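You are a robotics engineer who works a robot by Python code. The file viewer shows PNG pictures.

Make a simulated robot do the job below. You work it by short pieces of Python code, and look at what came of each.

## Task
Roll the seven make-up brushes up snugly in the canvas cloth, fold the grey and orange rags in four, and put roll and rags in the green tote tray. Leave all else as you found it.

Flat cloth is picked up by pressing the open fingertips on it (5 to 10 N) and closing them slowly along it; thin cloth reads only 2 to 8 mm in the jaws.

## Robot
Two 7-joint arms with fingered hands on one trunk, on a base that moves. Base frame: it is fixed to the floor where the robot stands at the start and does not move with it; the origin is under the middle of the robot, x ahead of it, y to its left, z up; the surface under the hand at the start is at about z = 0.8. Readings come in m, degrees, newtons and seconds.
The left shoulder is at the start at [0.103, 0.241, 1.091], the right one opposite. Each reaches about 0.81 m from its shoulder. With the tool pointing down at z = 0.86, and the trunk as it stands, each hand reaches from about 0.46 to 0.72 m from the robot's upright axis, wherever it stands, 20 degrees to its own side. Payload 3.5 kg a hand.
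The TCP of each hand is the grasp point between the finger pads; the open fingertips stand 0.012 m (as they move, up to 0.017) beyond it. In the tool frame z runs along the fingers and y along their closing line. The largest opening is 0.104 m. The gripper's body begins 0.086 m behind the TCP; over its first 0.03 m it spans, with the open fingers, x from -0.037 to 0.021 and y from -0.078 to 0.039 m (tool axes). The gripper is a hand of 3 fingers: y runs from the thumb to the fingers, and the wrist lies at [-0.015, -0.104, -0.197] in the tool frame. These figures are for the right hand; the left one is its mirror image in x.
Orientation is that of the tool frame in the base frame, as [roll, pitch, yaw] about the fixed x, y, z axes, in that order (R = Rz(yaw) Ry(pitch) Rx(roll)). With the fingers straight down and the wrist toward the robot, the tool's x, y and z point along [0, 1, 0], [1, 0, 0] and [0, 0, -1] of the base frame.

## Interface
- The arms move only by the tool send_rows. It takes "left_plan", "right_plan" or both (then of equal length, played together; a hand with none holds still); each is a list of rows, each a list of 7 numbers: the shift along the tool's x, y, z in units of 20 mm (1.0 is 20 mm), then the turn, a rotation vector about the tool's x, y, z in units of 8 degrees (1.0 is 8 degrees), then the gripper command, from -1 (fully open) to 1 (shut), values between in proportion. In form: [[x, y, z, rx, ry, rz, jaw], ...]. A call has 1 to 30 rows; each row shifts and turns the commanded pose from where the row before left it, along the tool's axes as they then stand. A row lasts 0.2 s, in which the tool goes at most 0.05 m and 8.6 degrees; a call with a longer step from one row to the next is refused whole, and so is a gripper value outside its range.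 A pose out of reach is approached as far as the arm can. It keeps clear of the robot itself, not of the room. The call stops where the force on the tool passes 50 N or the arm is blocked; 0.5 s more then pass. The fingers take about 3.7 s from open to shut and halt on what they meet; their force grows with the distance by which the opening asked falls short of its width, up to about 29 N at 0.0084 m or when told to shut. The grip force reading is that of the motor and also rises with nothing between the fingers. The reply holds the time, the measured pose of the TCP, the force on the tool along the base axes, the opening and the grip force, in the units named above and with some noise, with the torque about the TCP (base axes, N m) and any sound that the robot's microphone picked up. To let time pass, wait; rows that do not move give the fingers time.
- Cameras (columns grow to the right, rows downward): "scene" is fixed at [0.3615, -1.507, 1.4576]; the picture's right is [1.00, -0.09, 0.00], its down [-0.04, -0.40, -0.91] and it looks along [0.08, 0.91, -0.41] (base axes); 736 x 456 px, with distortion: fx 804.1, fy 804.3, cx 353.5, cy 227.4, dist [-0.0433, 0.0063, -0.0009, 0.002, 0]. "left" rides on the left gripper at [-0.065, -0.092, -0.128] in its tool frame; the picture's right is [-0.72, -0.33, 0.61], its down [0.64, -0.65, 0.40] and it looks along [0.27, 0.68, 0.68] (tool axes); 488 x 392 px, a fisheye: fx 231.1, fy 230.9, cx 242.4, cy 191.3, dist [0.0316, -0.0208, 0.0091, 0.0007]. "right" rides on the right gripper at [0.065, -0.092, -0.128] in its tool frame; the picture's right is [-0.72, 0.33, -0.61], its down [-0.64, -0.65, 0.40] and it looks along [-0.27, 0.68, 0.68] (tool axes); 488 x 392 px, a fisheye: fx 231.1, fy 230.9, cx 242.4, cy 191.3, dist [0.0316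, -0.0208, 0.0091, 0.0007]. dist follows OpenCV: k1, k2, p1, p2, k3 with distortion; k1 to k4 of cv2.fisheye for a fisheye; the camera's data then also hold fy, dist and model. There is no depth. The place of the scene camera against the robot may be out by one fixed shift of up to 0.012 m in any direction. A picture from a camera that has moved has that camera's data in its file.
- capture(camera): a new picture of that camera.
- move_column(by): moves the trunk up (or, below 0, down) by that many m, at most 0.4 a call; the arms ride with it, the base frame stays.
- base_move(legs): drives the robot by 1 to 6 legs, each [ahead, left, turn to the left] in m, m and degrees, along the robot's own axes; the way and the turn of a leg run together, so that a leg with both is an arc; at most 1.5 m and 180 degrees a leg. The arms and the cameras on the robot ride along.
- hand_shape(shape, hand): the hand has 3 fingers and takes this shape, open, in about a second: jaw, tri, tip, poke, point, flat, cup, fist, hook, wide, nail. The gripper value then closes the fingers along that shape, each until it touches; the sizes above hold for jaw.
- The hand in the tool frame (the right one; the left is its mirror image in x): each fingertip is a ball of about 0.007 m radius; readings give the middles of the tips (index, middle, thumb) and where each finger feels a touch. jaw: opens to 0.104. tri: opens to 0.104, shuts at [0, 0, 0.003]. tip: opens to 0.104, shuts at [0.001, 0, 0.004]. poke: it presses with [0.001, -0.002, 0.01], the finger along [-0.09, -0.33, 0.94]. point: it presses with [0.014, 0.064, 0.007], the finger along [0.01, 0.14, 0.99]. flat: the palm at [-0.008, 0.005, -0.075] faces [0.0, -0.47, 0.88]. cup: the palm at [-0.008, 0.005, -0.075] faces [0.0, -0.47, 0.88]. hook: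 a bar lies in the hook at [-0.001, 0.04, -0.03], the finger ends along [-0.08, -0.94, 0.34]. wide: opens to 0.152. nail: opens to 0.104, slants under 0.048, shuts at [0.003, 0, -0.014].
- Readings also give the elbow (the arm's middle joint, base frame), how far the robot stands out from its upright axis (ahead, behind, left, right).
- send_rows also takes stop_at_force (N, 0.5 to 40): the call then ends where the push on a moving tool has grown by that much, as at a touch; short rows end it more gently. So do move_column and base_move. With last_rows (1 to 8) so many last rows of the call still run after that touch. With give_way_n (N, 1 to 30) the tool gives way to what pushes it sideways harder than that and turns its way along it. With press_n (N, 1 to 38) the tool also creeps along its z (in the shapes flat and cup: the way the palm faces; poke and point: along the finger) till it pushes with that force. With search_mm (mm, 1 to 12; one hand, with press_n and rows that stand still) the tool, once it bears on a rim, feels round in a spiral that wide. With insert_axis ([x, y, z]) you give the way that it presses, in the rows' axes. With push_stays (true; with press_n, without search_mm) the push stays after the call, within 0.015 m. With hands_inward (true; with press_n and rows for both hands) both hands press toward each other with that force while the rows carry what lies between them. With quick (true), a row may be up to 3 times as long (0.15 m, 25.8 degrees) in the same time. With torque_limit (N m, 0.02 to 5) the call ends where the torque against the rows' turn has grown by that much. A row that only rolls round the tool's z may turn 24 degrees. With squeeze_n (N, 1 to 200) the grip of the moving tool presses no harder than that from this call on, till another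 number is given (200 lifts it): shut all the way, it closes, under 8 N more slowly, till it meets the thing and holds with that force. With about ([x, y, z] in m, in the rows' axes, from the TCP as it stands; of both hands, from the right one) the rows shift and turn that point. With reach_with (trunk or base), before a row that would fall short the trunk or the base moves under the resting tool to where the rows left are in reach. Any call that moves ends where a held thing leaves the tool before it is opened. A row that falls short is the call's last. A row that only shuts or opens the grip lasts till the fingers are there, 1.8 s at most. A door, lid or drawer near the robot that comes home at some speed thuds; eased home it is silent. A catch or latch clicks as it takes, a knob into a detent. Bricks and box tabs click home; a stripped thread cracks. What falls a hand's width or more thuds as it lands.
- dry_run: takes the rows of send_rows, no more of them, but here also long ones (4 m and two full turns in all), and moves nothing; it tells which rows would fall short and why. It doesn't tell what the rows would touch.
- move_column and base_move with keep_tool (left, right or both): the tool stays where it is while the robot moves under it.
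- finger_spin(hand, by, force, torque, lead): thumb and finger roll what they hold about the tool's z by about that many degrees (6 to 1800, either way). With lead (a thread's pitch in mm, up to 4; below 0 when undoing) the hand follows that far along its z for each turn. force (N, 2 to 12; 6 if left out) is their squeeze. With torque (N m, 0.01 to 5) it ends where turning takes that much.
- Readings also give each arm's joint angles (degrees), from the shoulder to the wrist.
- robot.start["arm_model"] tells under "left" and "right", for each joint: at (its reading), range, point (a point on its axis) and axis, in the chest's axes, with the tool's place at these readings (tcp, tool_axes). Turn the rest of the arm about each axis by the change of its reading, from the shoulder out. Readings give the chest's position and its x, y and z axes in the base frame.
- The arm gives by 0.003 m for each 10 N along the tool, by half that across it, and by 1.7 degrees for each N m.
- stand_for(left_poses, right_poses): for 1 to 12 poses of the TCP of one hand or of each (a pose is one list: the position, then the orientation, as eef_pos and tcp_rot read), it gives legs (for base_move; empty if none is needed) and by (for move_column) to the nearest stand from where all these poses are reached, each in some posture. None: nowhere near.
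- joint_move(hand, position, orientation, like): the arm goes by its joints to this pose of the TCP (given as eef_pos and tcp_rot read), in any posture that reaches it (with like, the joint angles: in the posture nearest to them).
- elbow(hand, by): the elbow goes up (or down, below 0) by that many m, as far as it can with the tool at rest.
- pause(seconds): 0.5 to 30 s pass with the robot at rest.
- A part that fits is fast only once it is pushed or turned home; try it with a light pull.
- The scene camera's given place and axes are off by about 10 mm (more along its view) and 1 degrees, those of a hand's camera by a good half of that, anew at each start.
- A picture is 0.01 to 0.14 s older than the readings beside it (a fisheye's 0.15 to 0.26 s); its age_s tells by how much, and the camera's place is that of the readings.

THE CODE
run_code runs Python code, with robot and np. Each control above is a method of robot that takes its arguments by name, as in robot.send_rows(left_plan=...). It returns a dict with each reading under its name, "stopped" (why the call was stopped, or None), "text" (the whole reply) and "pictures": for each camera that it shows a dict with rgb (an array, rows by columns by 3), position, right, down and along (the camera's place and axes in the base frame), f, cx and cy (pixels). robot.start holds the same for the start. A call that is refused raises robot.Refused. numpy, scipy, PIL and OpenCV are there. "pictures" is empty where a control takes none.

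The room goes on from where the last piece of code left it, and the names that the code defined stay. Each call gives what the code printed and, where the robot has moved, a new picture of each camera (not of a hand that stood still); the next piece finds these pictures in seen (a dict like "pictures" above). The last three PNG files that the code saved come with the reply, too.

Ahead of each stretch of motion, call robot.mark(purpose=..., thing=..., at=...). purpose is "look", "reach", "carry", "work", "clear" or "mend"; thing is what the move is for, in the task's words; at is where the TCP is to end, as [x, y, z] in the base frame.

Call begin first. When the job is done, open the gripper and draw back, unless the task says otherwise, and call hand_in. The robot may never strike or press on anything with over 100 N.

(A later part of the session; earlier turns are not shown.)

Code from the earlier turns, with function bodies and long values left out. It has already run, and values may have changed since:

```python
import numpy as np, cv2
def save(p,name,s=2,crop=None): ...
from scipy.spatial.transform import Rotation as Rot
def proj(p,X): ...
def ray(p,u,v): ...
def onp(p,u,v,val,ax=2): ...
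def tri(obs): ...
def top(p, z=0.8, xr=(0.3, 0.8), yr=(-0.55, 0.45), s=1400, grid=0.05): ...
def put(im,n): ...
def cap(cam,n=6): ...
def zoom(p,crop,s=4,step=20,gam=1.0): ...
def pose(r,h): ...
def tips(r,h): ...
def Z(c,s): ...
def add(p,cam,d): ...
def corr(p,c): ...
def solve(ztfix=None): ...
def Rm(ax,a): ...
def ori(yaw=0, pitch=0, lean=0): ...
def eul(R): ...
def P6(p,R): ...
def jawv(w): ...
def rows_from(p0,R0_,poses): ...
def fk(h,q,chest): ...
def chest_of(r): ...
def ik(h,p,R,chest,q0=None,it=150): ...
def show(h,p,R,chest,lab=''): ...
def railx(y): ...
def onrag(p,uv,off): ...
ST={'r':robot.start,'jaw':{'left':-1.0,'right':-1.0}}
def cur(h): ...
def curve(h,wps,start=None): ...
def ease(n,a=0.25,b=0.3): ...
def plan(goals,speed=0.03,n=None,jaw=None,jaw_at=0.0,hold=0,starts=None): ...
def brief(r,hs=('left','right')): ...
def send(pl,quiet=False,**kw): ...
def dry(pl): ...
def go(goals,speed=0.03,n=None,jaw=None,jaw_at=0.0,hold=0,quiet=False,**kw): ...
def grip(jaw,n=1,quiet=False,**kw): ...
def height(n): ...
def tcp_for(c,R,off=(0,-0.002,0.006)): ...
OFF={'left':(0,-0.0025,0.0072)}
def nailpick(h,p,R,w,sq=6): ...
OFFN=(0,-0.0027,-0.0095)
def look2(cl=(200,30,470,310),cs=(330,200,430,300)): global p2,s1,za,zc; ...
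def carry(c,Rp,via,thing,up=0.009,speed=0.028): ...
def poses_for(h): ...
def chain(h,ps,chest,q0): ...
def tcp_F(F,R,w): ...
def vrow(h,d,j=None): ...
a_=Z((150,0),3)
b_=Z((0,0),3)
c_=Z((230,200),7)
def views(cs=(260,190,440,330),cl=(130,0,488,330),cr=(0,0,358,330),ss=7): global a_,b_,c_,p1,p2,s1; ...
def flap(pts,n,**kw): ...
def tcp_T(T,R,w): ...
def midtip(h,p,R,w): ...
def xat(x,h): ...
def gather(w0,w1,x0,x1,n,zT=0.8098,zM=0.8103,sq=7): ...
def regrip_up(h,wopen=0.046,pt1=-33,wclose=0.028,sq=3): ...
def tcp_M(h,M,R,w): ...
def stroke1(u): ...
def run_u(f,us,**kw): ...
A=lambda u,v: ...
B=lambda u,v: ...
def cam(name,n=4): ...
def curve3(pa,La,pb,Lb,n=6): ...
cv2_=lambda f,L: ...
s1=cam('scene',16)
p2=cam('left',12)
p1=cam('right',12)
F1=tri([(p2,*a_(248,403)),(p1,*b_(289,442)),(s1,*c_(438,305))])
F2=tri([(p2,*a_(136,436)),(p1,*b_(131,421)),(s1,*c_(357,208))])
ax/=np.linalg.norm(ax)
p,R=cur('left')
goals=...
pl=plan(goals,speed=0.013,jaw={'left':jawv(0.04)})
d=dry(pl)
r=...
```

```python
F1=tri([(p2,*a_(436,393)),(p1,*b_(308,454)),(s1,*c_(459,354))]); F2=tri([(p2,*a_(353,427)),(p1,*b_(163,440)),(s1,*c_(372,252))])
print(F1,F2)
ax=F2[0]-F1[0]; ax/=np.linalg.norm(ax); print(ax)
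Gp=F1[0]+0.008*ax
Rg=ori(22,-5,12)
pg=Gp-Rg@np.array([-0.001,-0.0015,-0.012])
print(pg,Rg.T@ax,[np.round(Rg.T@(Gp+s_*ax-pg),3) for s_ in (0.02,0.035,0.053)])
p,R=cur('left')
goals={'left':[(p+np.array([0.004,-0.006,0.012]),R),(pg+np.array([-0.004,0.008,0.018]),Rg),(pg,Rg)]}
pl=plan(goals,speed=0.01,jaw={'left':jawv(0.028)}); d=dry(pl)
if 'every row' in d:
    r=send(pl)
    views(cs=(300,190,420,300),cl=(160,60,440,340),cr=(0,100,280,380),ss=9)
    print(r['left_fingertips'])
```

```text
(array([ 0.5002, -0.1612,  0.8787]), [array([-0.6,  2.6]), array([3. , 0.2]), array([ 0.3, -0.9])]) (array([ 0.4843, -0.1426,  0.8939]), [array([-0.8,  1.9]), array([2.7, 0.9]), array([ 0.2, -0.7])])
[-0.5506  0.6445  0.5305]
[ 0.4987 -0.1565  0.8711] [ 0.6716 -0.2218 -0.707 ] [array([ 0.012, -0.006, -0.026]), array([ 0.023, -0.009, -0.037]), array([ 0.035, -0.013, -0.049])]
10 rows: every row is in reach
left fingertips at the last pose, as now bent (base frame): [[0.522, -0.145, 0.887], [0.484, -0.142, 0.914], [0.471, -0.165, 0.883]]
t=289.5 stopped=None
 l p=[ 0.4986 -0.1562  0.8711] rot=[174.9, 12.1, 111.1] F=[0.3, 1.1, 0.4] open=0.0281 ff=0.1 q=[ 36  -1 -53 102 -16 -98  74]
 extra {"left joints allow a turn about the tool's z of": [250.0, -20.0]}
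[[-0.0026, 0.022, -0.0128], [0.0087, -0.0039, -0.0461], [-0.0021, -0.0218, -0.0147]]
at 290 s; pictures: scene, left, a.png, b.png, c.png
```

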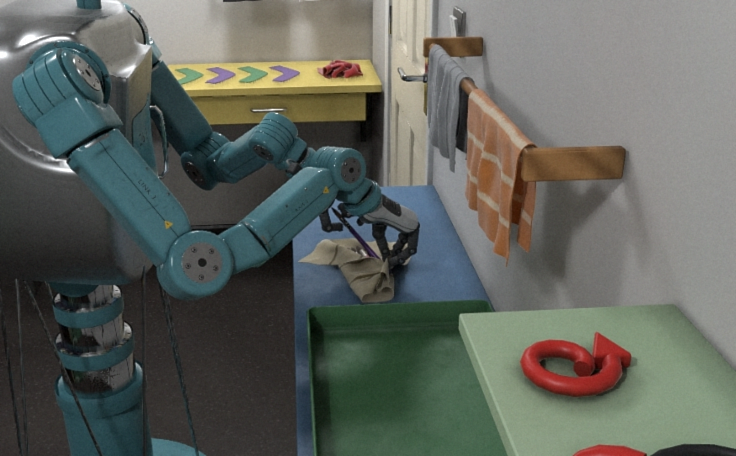

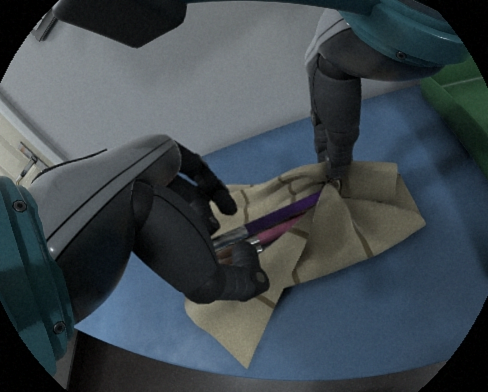

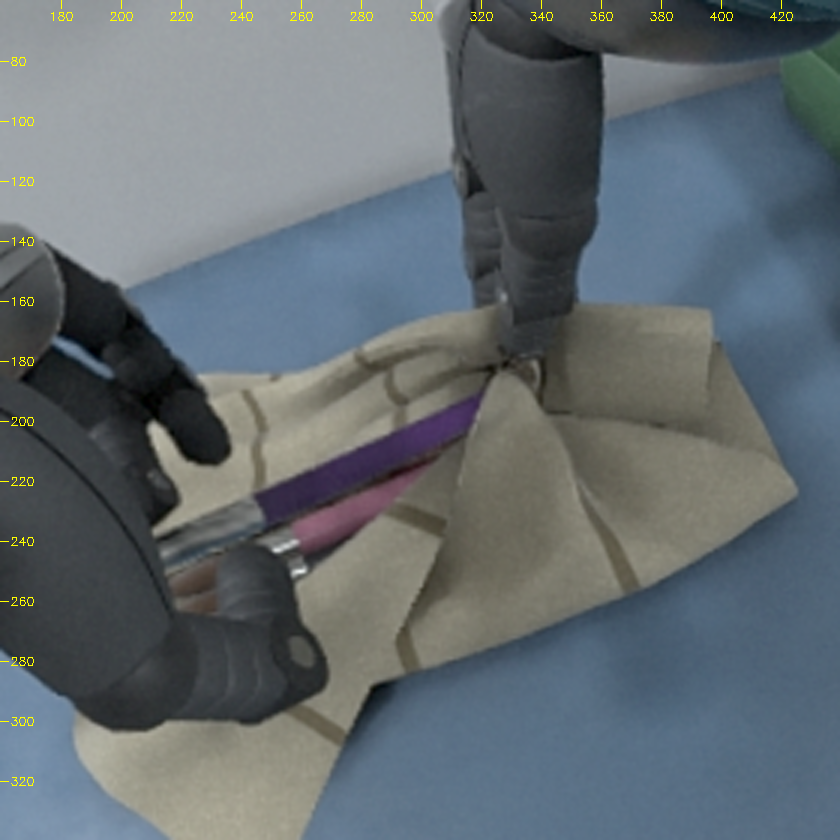

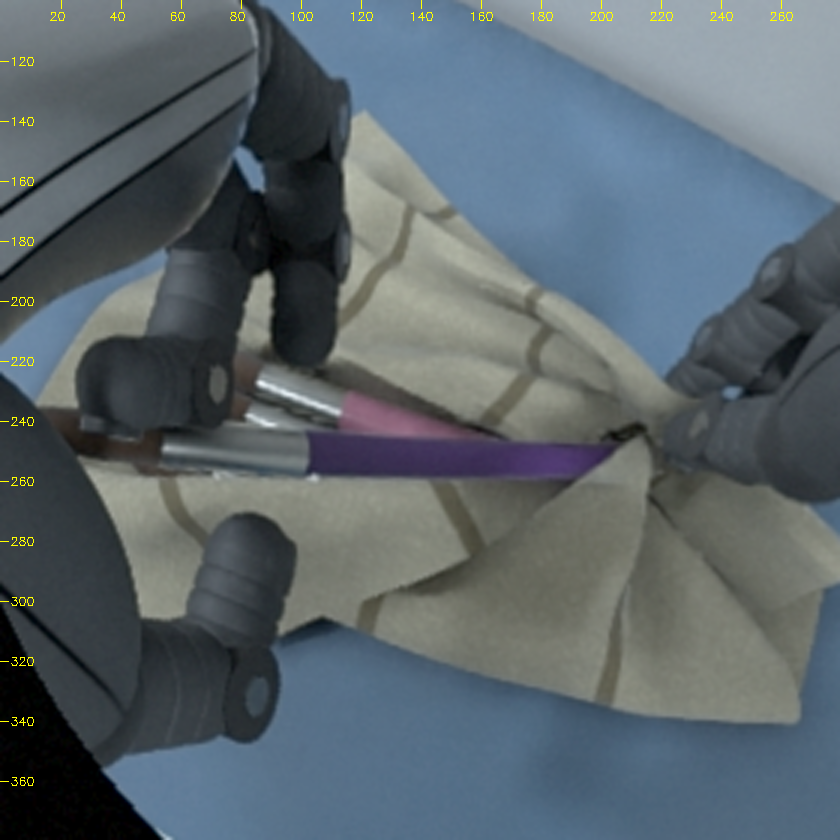

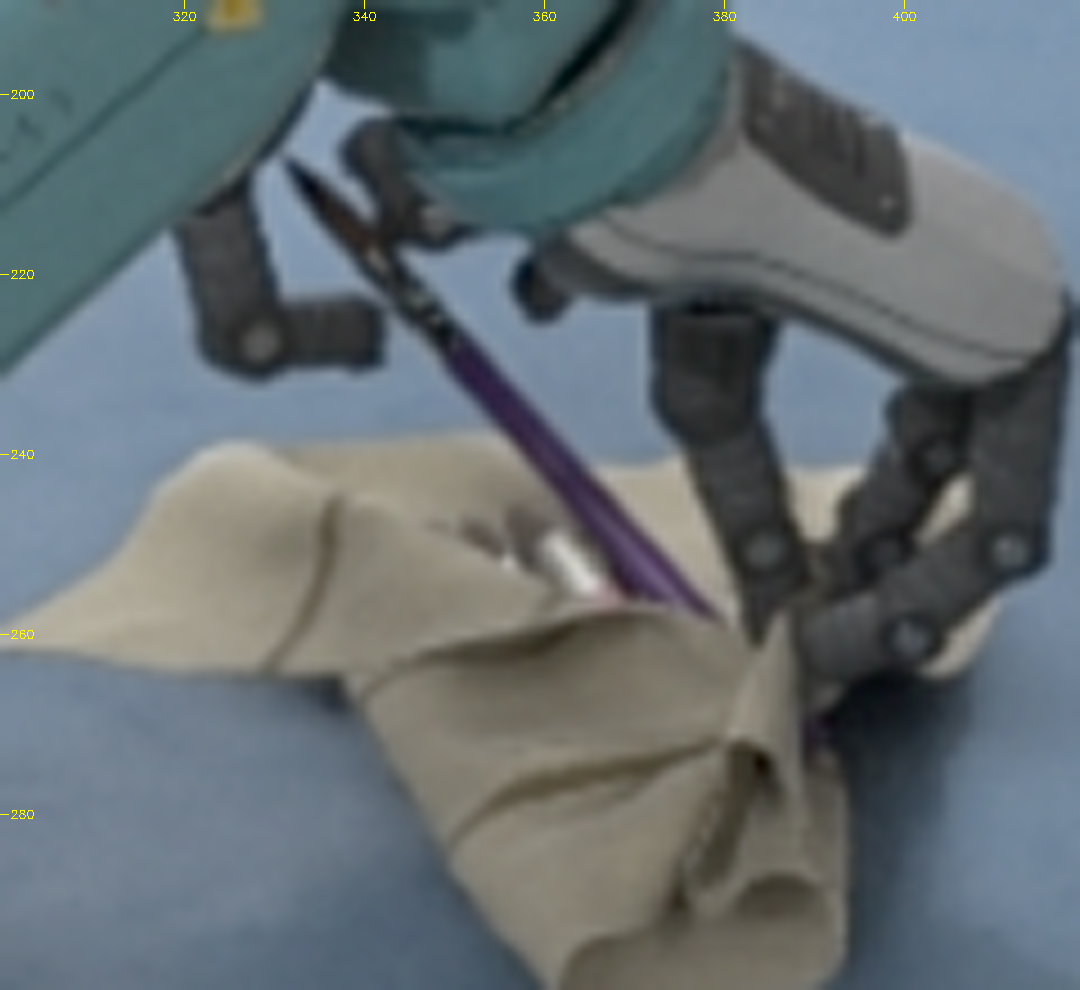

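```python
r=send({'left_plan':[[0.03,-0.06,0.03,0,0,0,1]]+[[0,0,0,0,0,0,1]]*5},squeeze_n=8)
views(cs=(300,190,420,300),cl=(160,60,440,340),cr=(0,100,280,380),ss=9)
print(r['left_fingertips'])
```

```text
t=291.2 stopped=None
 l p=[ 0.4977 -0.1561  0.8701] rot=[174.9, 12.2, 111.2] F=[0.6, 2.0, 0.8] open=0.0041 ff=7.2 q=[ 36  -1 -53 102 -16 -98  74]
 extra {'left_mean force': [0.76, 1.64, 0.64], 'left_touch': [[-0.0016, 0.0026, -0.0084], None, [0.0006, -0.0078, -0.0079]], 'right_mean force': [0.58, 0.93, 1.02], "left joints allow a turn about the tool's z of": [250.0, -20.0]}
[[-0.0043, 0.0068, -0.0142], [0.0092, -0.0044, -0.0502], [-0.0025, -0.0128, -0.0156]]
at 292 s; pictures: scene, left, a.png, b.png, c.png
```

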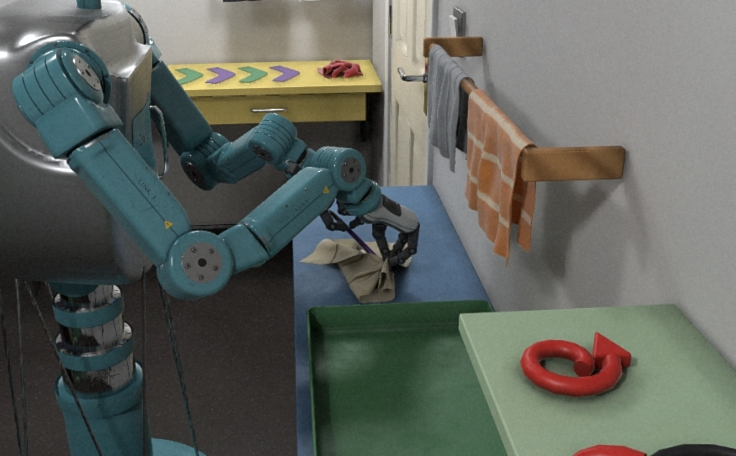

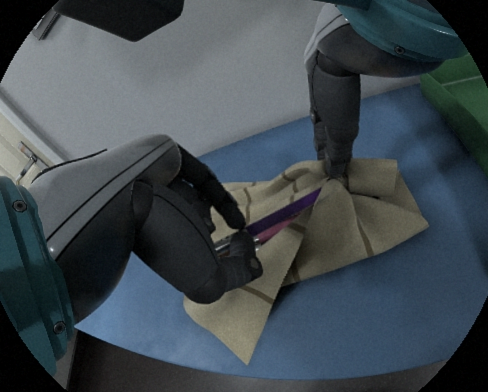

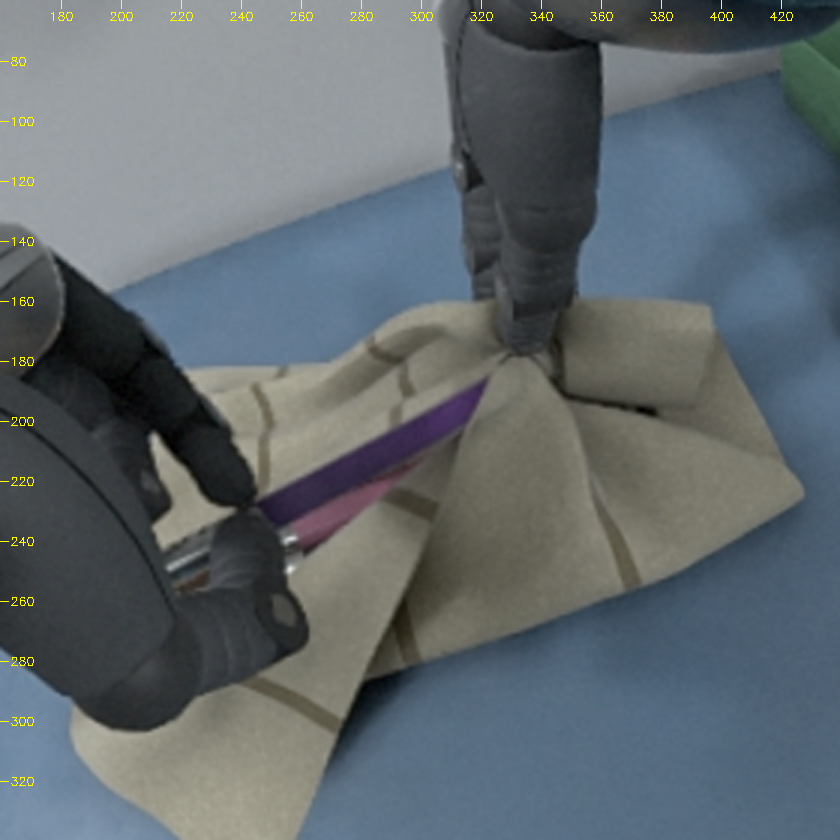

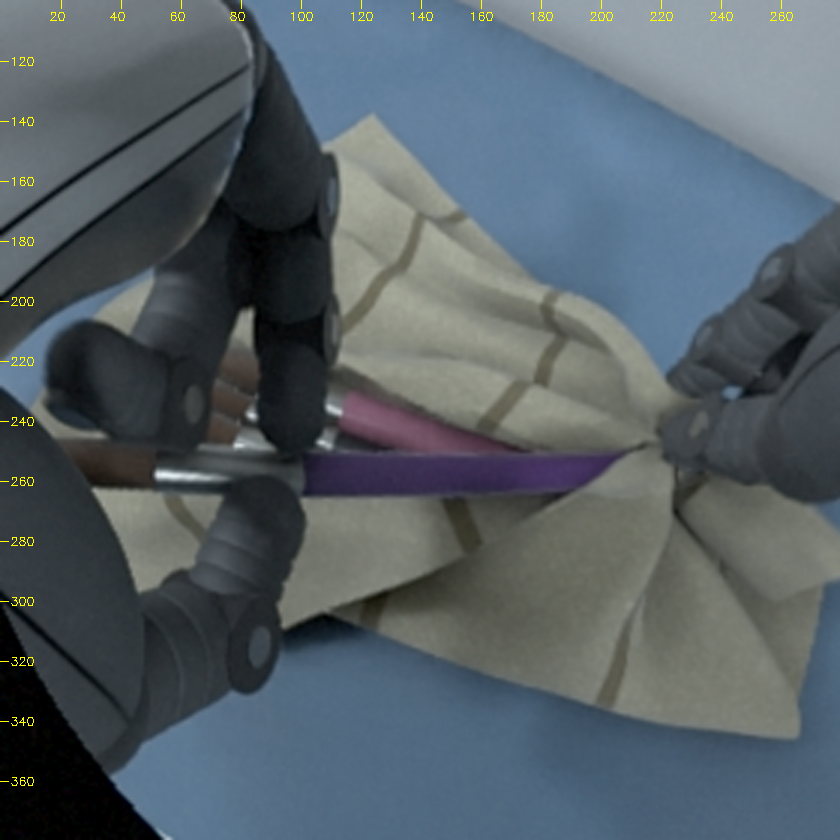

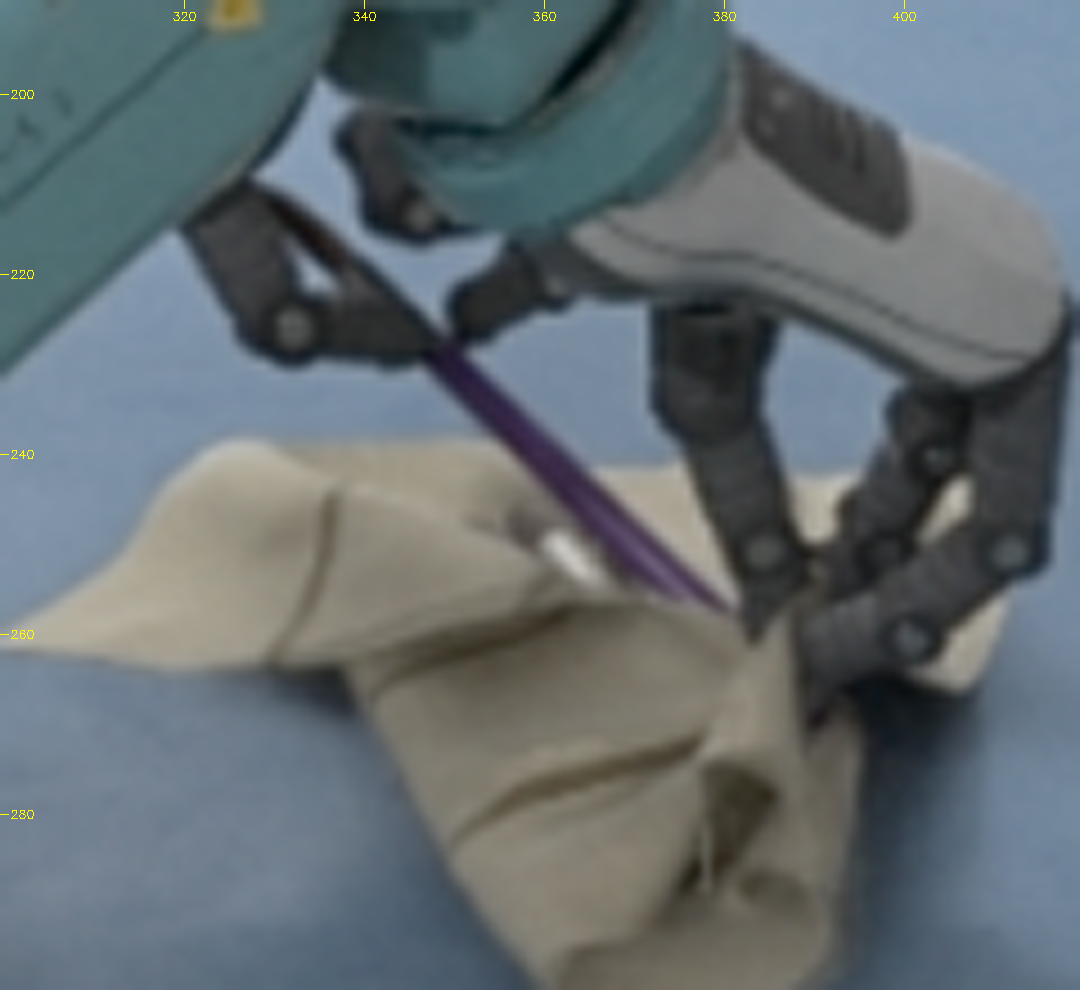

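```python
robot.mark(purpose='mend',thing='purple brush, draw it out of the cloth',at=[0.468,-0.095,0.862])
p,R=cur('left')
gl=np.array([-0.001,-0.003,-0.009]); Gw=p+R@gl
PIN=np.array([0.548,-0.222,0.842])
v0=Gw-PIN; L0=np.linalg.norm(v0); v0/=L0; print(L0,v0,np.degrees(np.arcsin(v0[2])),np.degrees(np.arctan2(v0[1],v0[0])))
def dirv(hd,el): return np.array([np.cos(np.radians(el))*np.cos(np.radians(hd)),np.cos(np.radians(el))*np.sin(np.radians(hd)),np.sin(np.radians(el))])
g=[]
for dL,hd,el in [(0.02,127,19),(0.04,124,13),(0.06,121,9)]:
    v=dirv(hd,el); Q=Rot.align_vectors([v],[v0])[0].as_matrix(); Rn=Q@R
    g.append((PIN+v*(L0+dL)-Rn@gl,Rn))
print(g[-1][0],eul(g[-1][1]))
pl=plan({'left':g},speed=0.007); d=dry(pl)
if 'every row' in d:
    r=send(pl,stop_at_force=5)
    views(cs=(300,190,420,300),cl=(160,60,440,340),cr=(0,100,280,380),ss=9)
```

```text
0.09249306147464842 [-0.5854  0.7064  0.398 ] 23.453440201199147 129.6495809458181
[ 0.4751 -0.0949  0.8578] [np.float64(172.40048102194882), np.float64(26.651332713792318), np.float64(102.39991749504358)]
14 rows: every row is in reach
left fingertips at the last pose, as now bent (base frame): [[0.478, -0.091, 0.873], [0.458, -0.066, 0.905], [0.46, -0.095, 0.87]]
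t=294.7 stopped=stopped in row 11 (left hand): the held thing left the tool; the commanded pose is now the measured one
 l p=[ 0.4778 -0.109   0.8619] rot=[172.8, 23.8, 104.3] F=[1.2, 2.1, 0.6] open=0.0000 ff=7.8 q=[ 25  15 -48 118 -10 -82  75]
 extra {"left joints allow a turn about the tool's z of": [80.0, -50.0], 'stopped in row 11 (left hand)': 'the held thing left the tool; the commanded pose is now the measured one'}
at 296 s; pictures: scene, left, a.png, b.png, c.png
```

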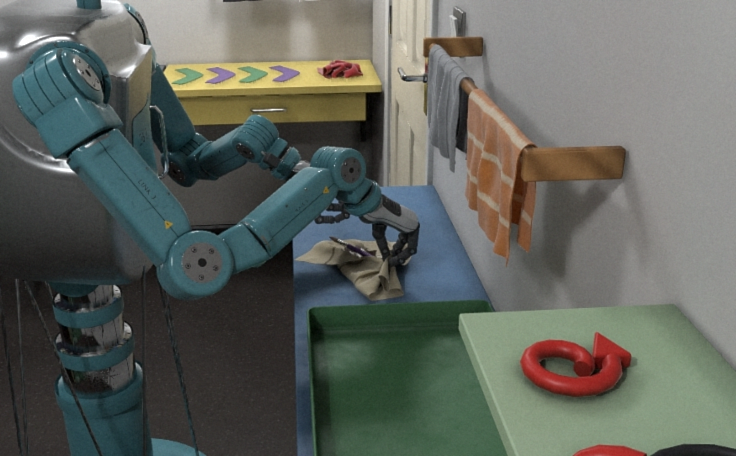

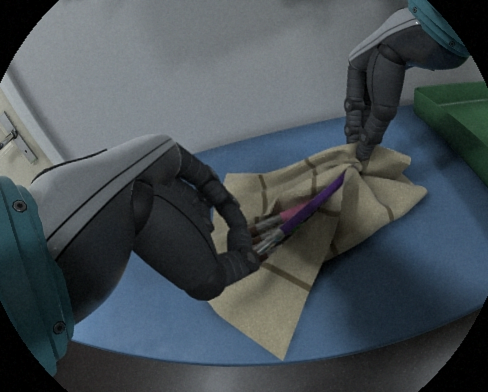

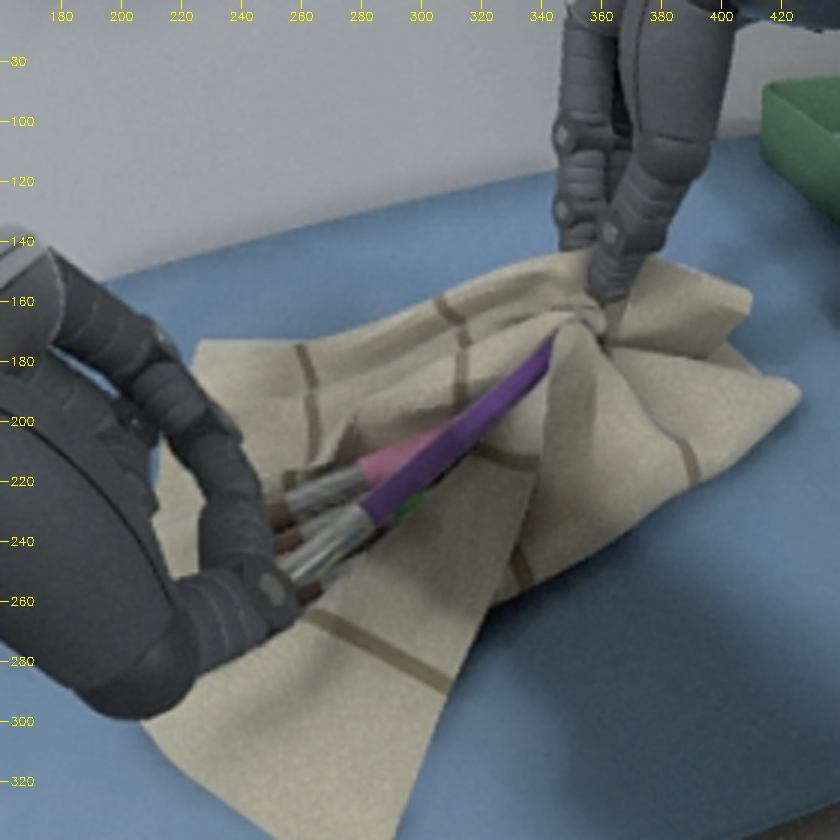

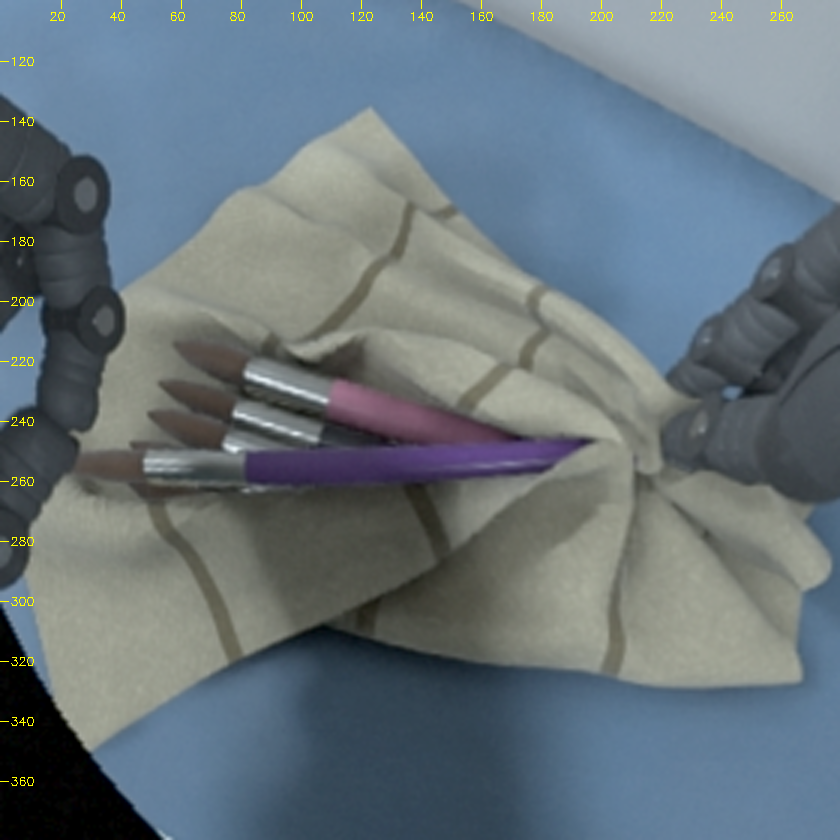

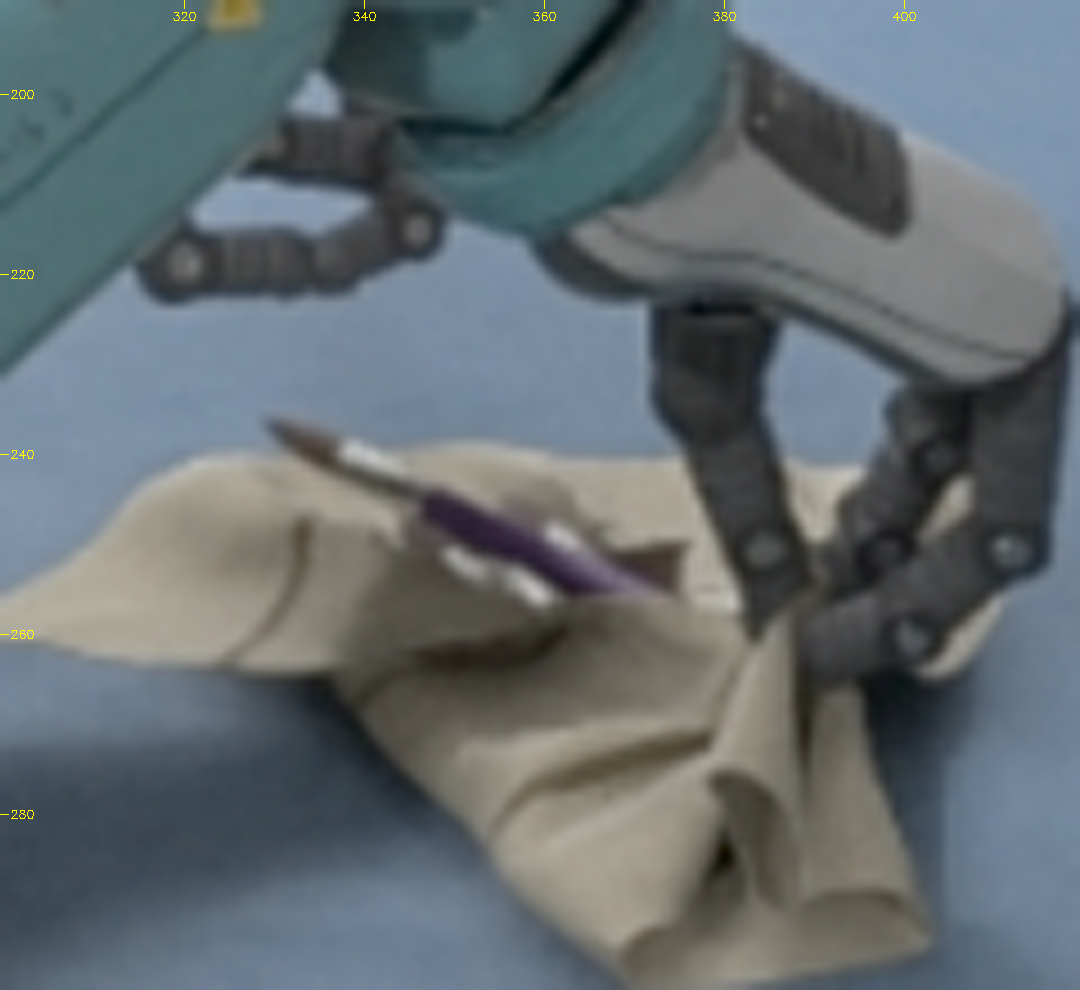

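```python
views(cs=(300,190,420,300),cl=(160,60,440,340),cr=(0,100,280,380),ss=9)
F1=tri([(p2,*a_(368,514)),(p1,*b_(246,468)),(s1,*c_(425,503))]); F2=tri([(p2,*a_(292,577)),(p1,*b_(144,467)),(s1,*c_(340,453))])
print(F1,F2)
ax=F2[0]-F1[0]; ax/=np.linalg.norm(ax); print(ax, F1[0]-0.085*ax, F1[0]-0.11*ax)
print('pin',tri([(p2,*a_(590,328)),(p1,*b_(632,455))]))
put(zoom(p2,(320,130,400,200),12,gam=0.8),'a.png'); put(zoom(p1,(170,215,250,290),12,gam=0.8),'b.png'); put(zoom(s1,(350,235,415,305),14,gam=0.7),'c.png')
```

```text
(array([ 0.4961, -0.133 ,  0.8328]), [array([-0.,  2.]), array([1.2, 0.2]), array([ 0.5, -0.8])]) (array([ 0.48  , -0.1097,  0.8342]), [array([-0.5,  1.2]), array([1.2, 0.5]), array([ 0.3, -0.5])])
[-0.5677  0.8217  0.0493] [ 0.5444 -0.2029  0.8286] [ 0.5586 -0.2234  0.8274]
pin (array([ 0.5497, -0.219 ,  0.8361]), [array([ 0., -0.]), array([ 0., -0.])])
at 296 s; pictures: a.png, b.png, c.png
```

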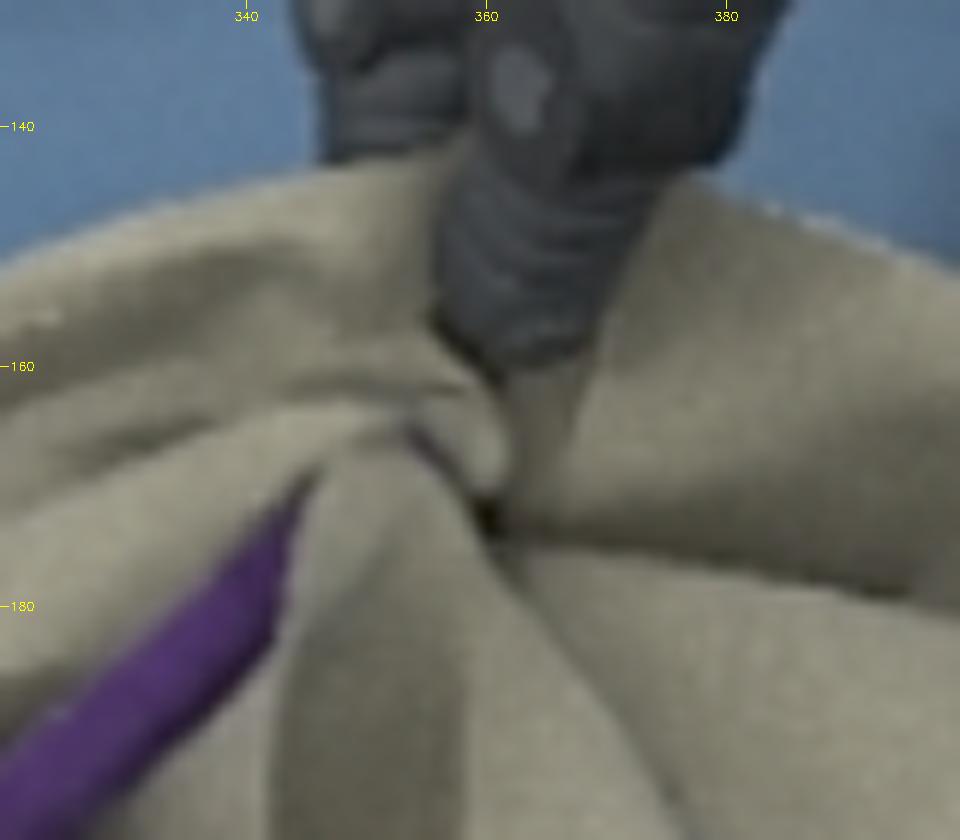

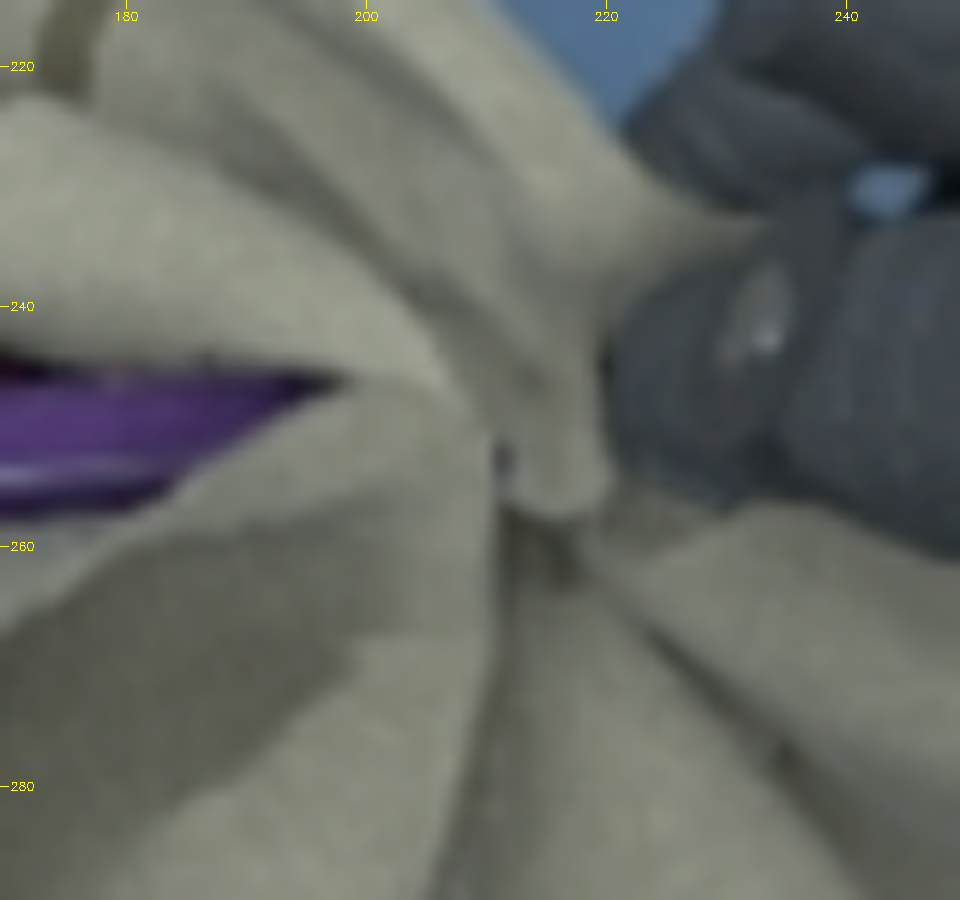

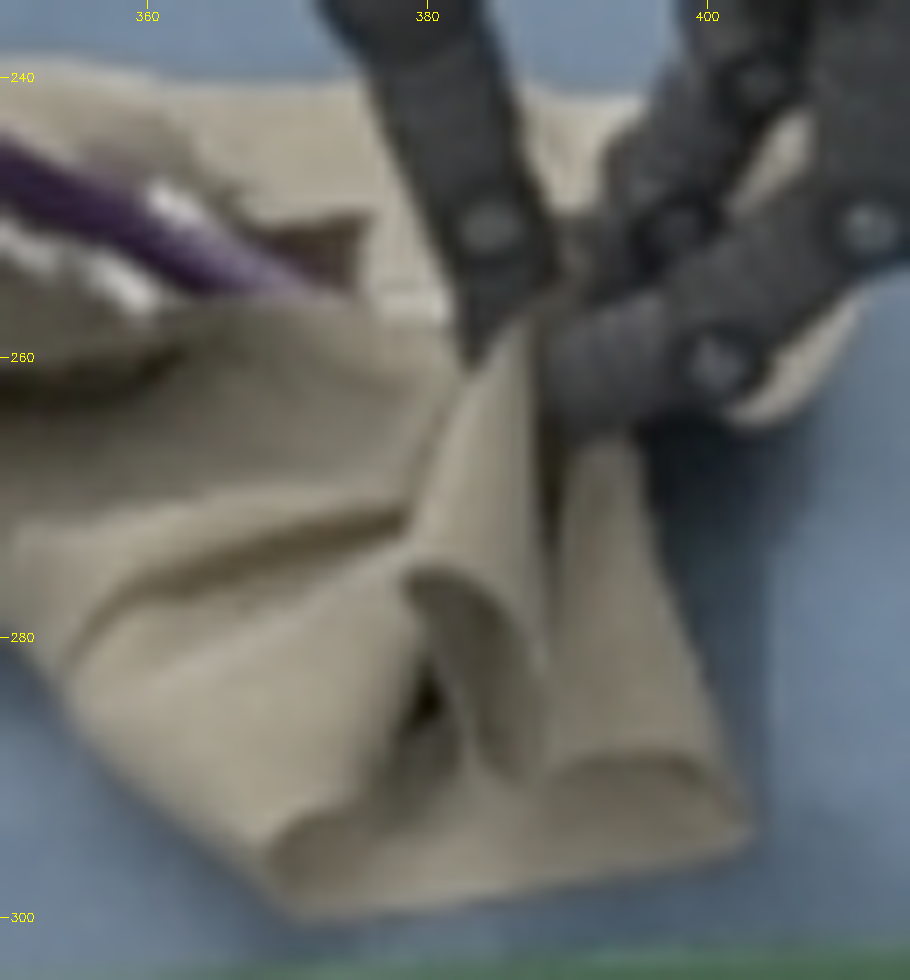

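```python
robot.mark(purpose='mend',thing='purple brush, pinch it by the handle',at=[0.503,-0.143,0.818])
Gp=F1[0]-0.007*ax
Rg=ori(24,-2,11)
pg=Gp-Rg@np.array([-0.003,-0.003,-0.0155])
print(pg,Rg.T@ax)
p,R=cur('left')
goals={'left':[(p+np.array([0.008,-0.010,-0.003]),ori(18,-4,19)),(pg+np.array([-0.002,0.004,0.02]),ori(23,-2,12)),(pg,Rg)]}
pl=plan(goals,speed=0.008,jaw={'left':jawv(0.026)},jaw_at=0.0); d=dry(pl)
if 'every row' in d:
    r=send(pl)
    views(cs=(300,190,420,300),cl=(180,170,320,310),cr=(20,170,180,330),ss=9)
    print(r['left_fingertips'])
    for X_ in tips(r,'left'): print(proj(p2,X_),proj(p1,X_),proj(s1,X_))
    print('G',proj(p2,Gp),proj(p1,Gp),proj(s1,Gp))
    put(zoom(p2,(190,180,310,300),8,gam=0.7),'a.png'); put(zoom(p1,(40,190,160,310),8,gam=0.7),'b.png')
```

```text
[ 0.5033 -0.1373  0.8168] [ 0.953  -0.1826 -0.2419]
14 rows: every row is in reach
left fingertips at the last pose, as now bent (base frame): [[0.506, -0.138, 0.831], [0.492, -0.123, 0.868], [0.494, -0.14, 0.833]]
t=299.1 stopped=None
 l p=[ 0.5033 -0.138   0.8161] rot=[177.9, 11.0, 113.6] F=[0.1, 0.6, 1.0] open=0.0259 ff=0.1 q=[ 33   1 -51  96 -15 -91  76]
 extra {"left joints allow a turn about the tool's z of": [210.0, -30.0]}
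[[-0.0022, 0.02, -0.014], [0.0082, -0.002, -0.0463], [-0.0026, -0.021, -0.0152]]
[227.2026 208.6025] [ 96.9298 229.2313] [360.1198 244.1086]
[190.1498 225.7544] [ 60.8499 239.4396] [345.0483 229.5406]
[245.2819 253.6646] [ 88.6031 279.5312] [341.1747 248.9156]
G [235.0521 230.9586] [ 91.3118 255.5982] [349.6281 245.9496]
at 299 s; pictures: scene, left, c.png, a.png, b.png
```

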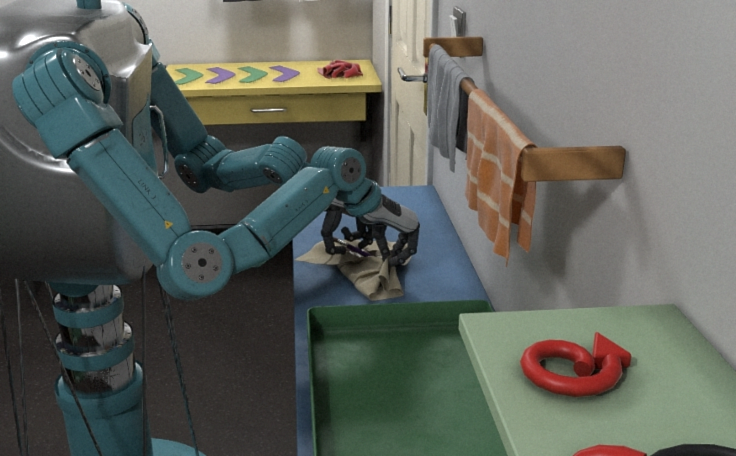

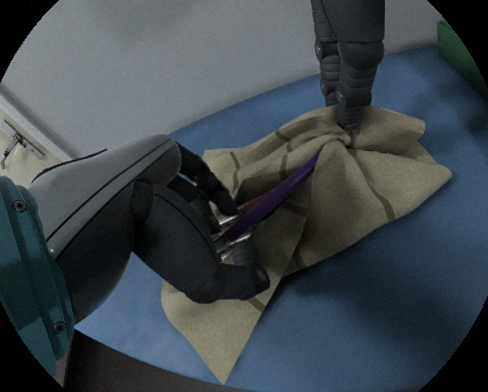

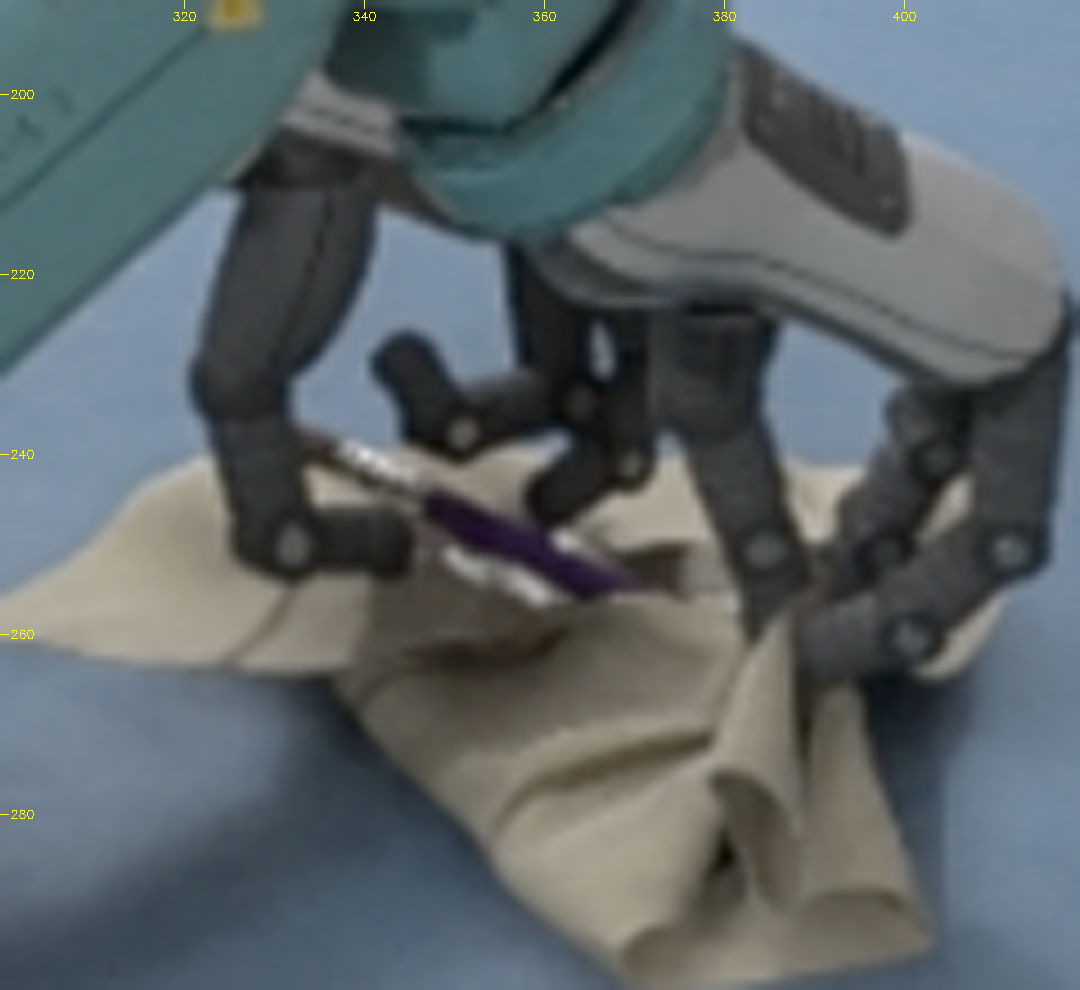

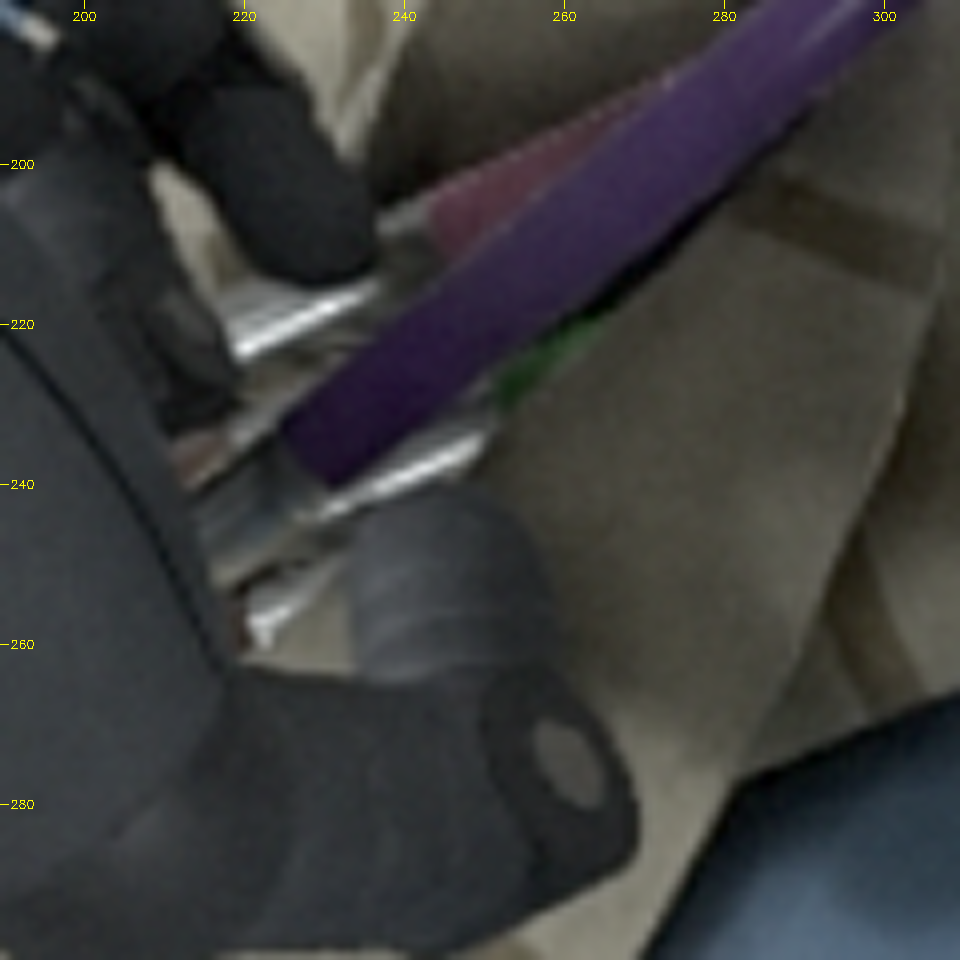

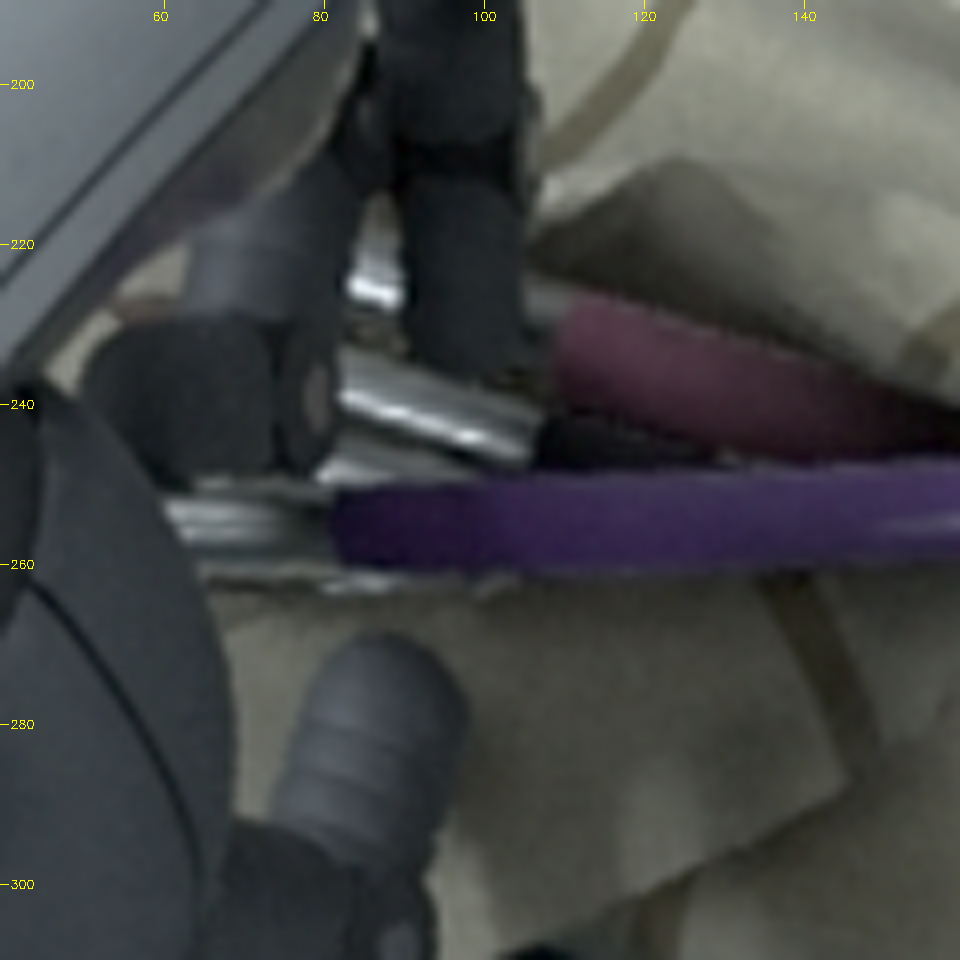

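```python
r=send({'left_plan':[[0,0,0.03,0,0,0,1]]+[[0,0,0,0,0,0,1]]*5},squeeze_n=10)
views(cs=(300,190,420,300),cl=(160,60,440,340),cr=(0,100,280,380),ss=9)
print(r['left_fingertips'])
```

```text
t=301.5 stopped=None
 l p=[ 0.5036 -0.1378  0.8163] rot=[177.9, 10.9, 113.6] F=[0.6, 0.9, 1.1] open=0.0037 ff=10.0 q=[ 33   1 -51  96 -15 -91  76]
 extra {'left_mean force': [0.47, 0.96, 1.14], 'left_touch': [[-0.0043, 0.0024, -0.0149], None, [-0.0026, -0.0066, -0.0159]], 'right_mean force': [-0.3, 1.03, 1.14], "left joints allow a turn about the tool's z of": [210.0, -30.0]}
[[-0.0044, 0.0075, -0.0141], [0.0079, -0.0034, -0.0567], [-0.0022, -0.0122, -0.0157]]
at 302 s; pictures: scene, left, a.png, b.png, c.png
```

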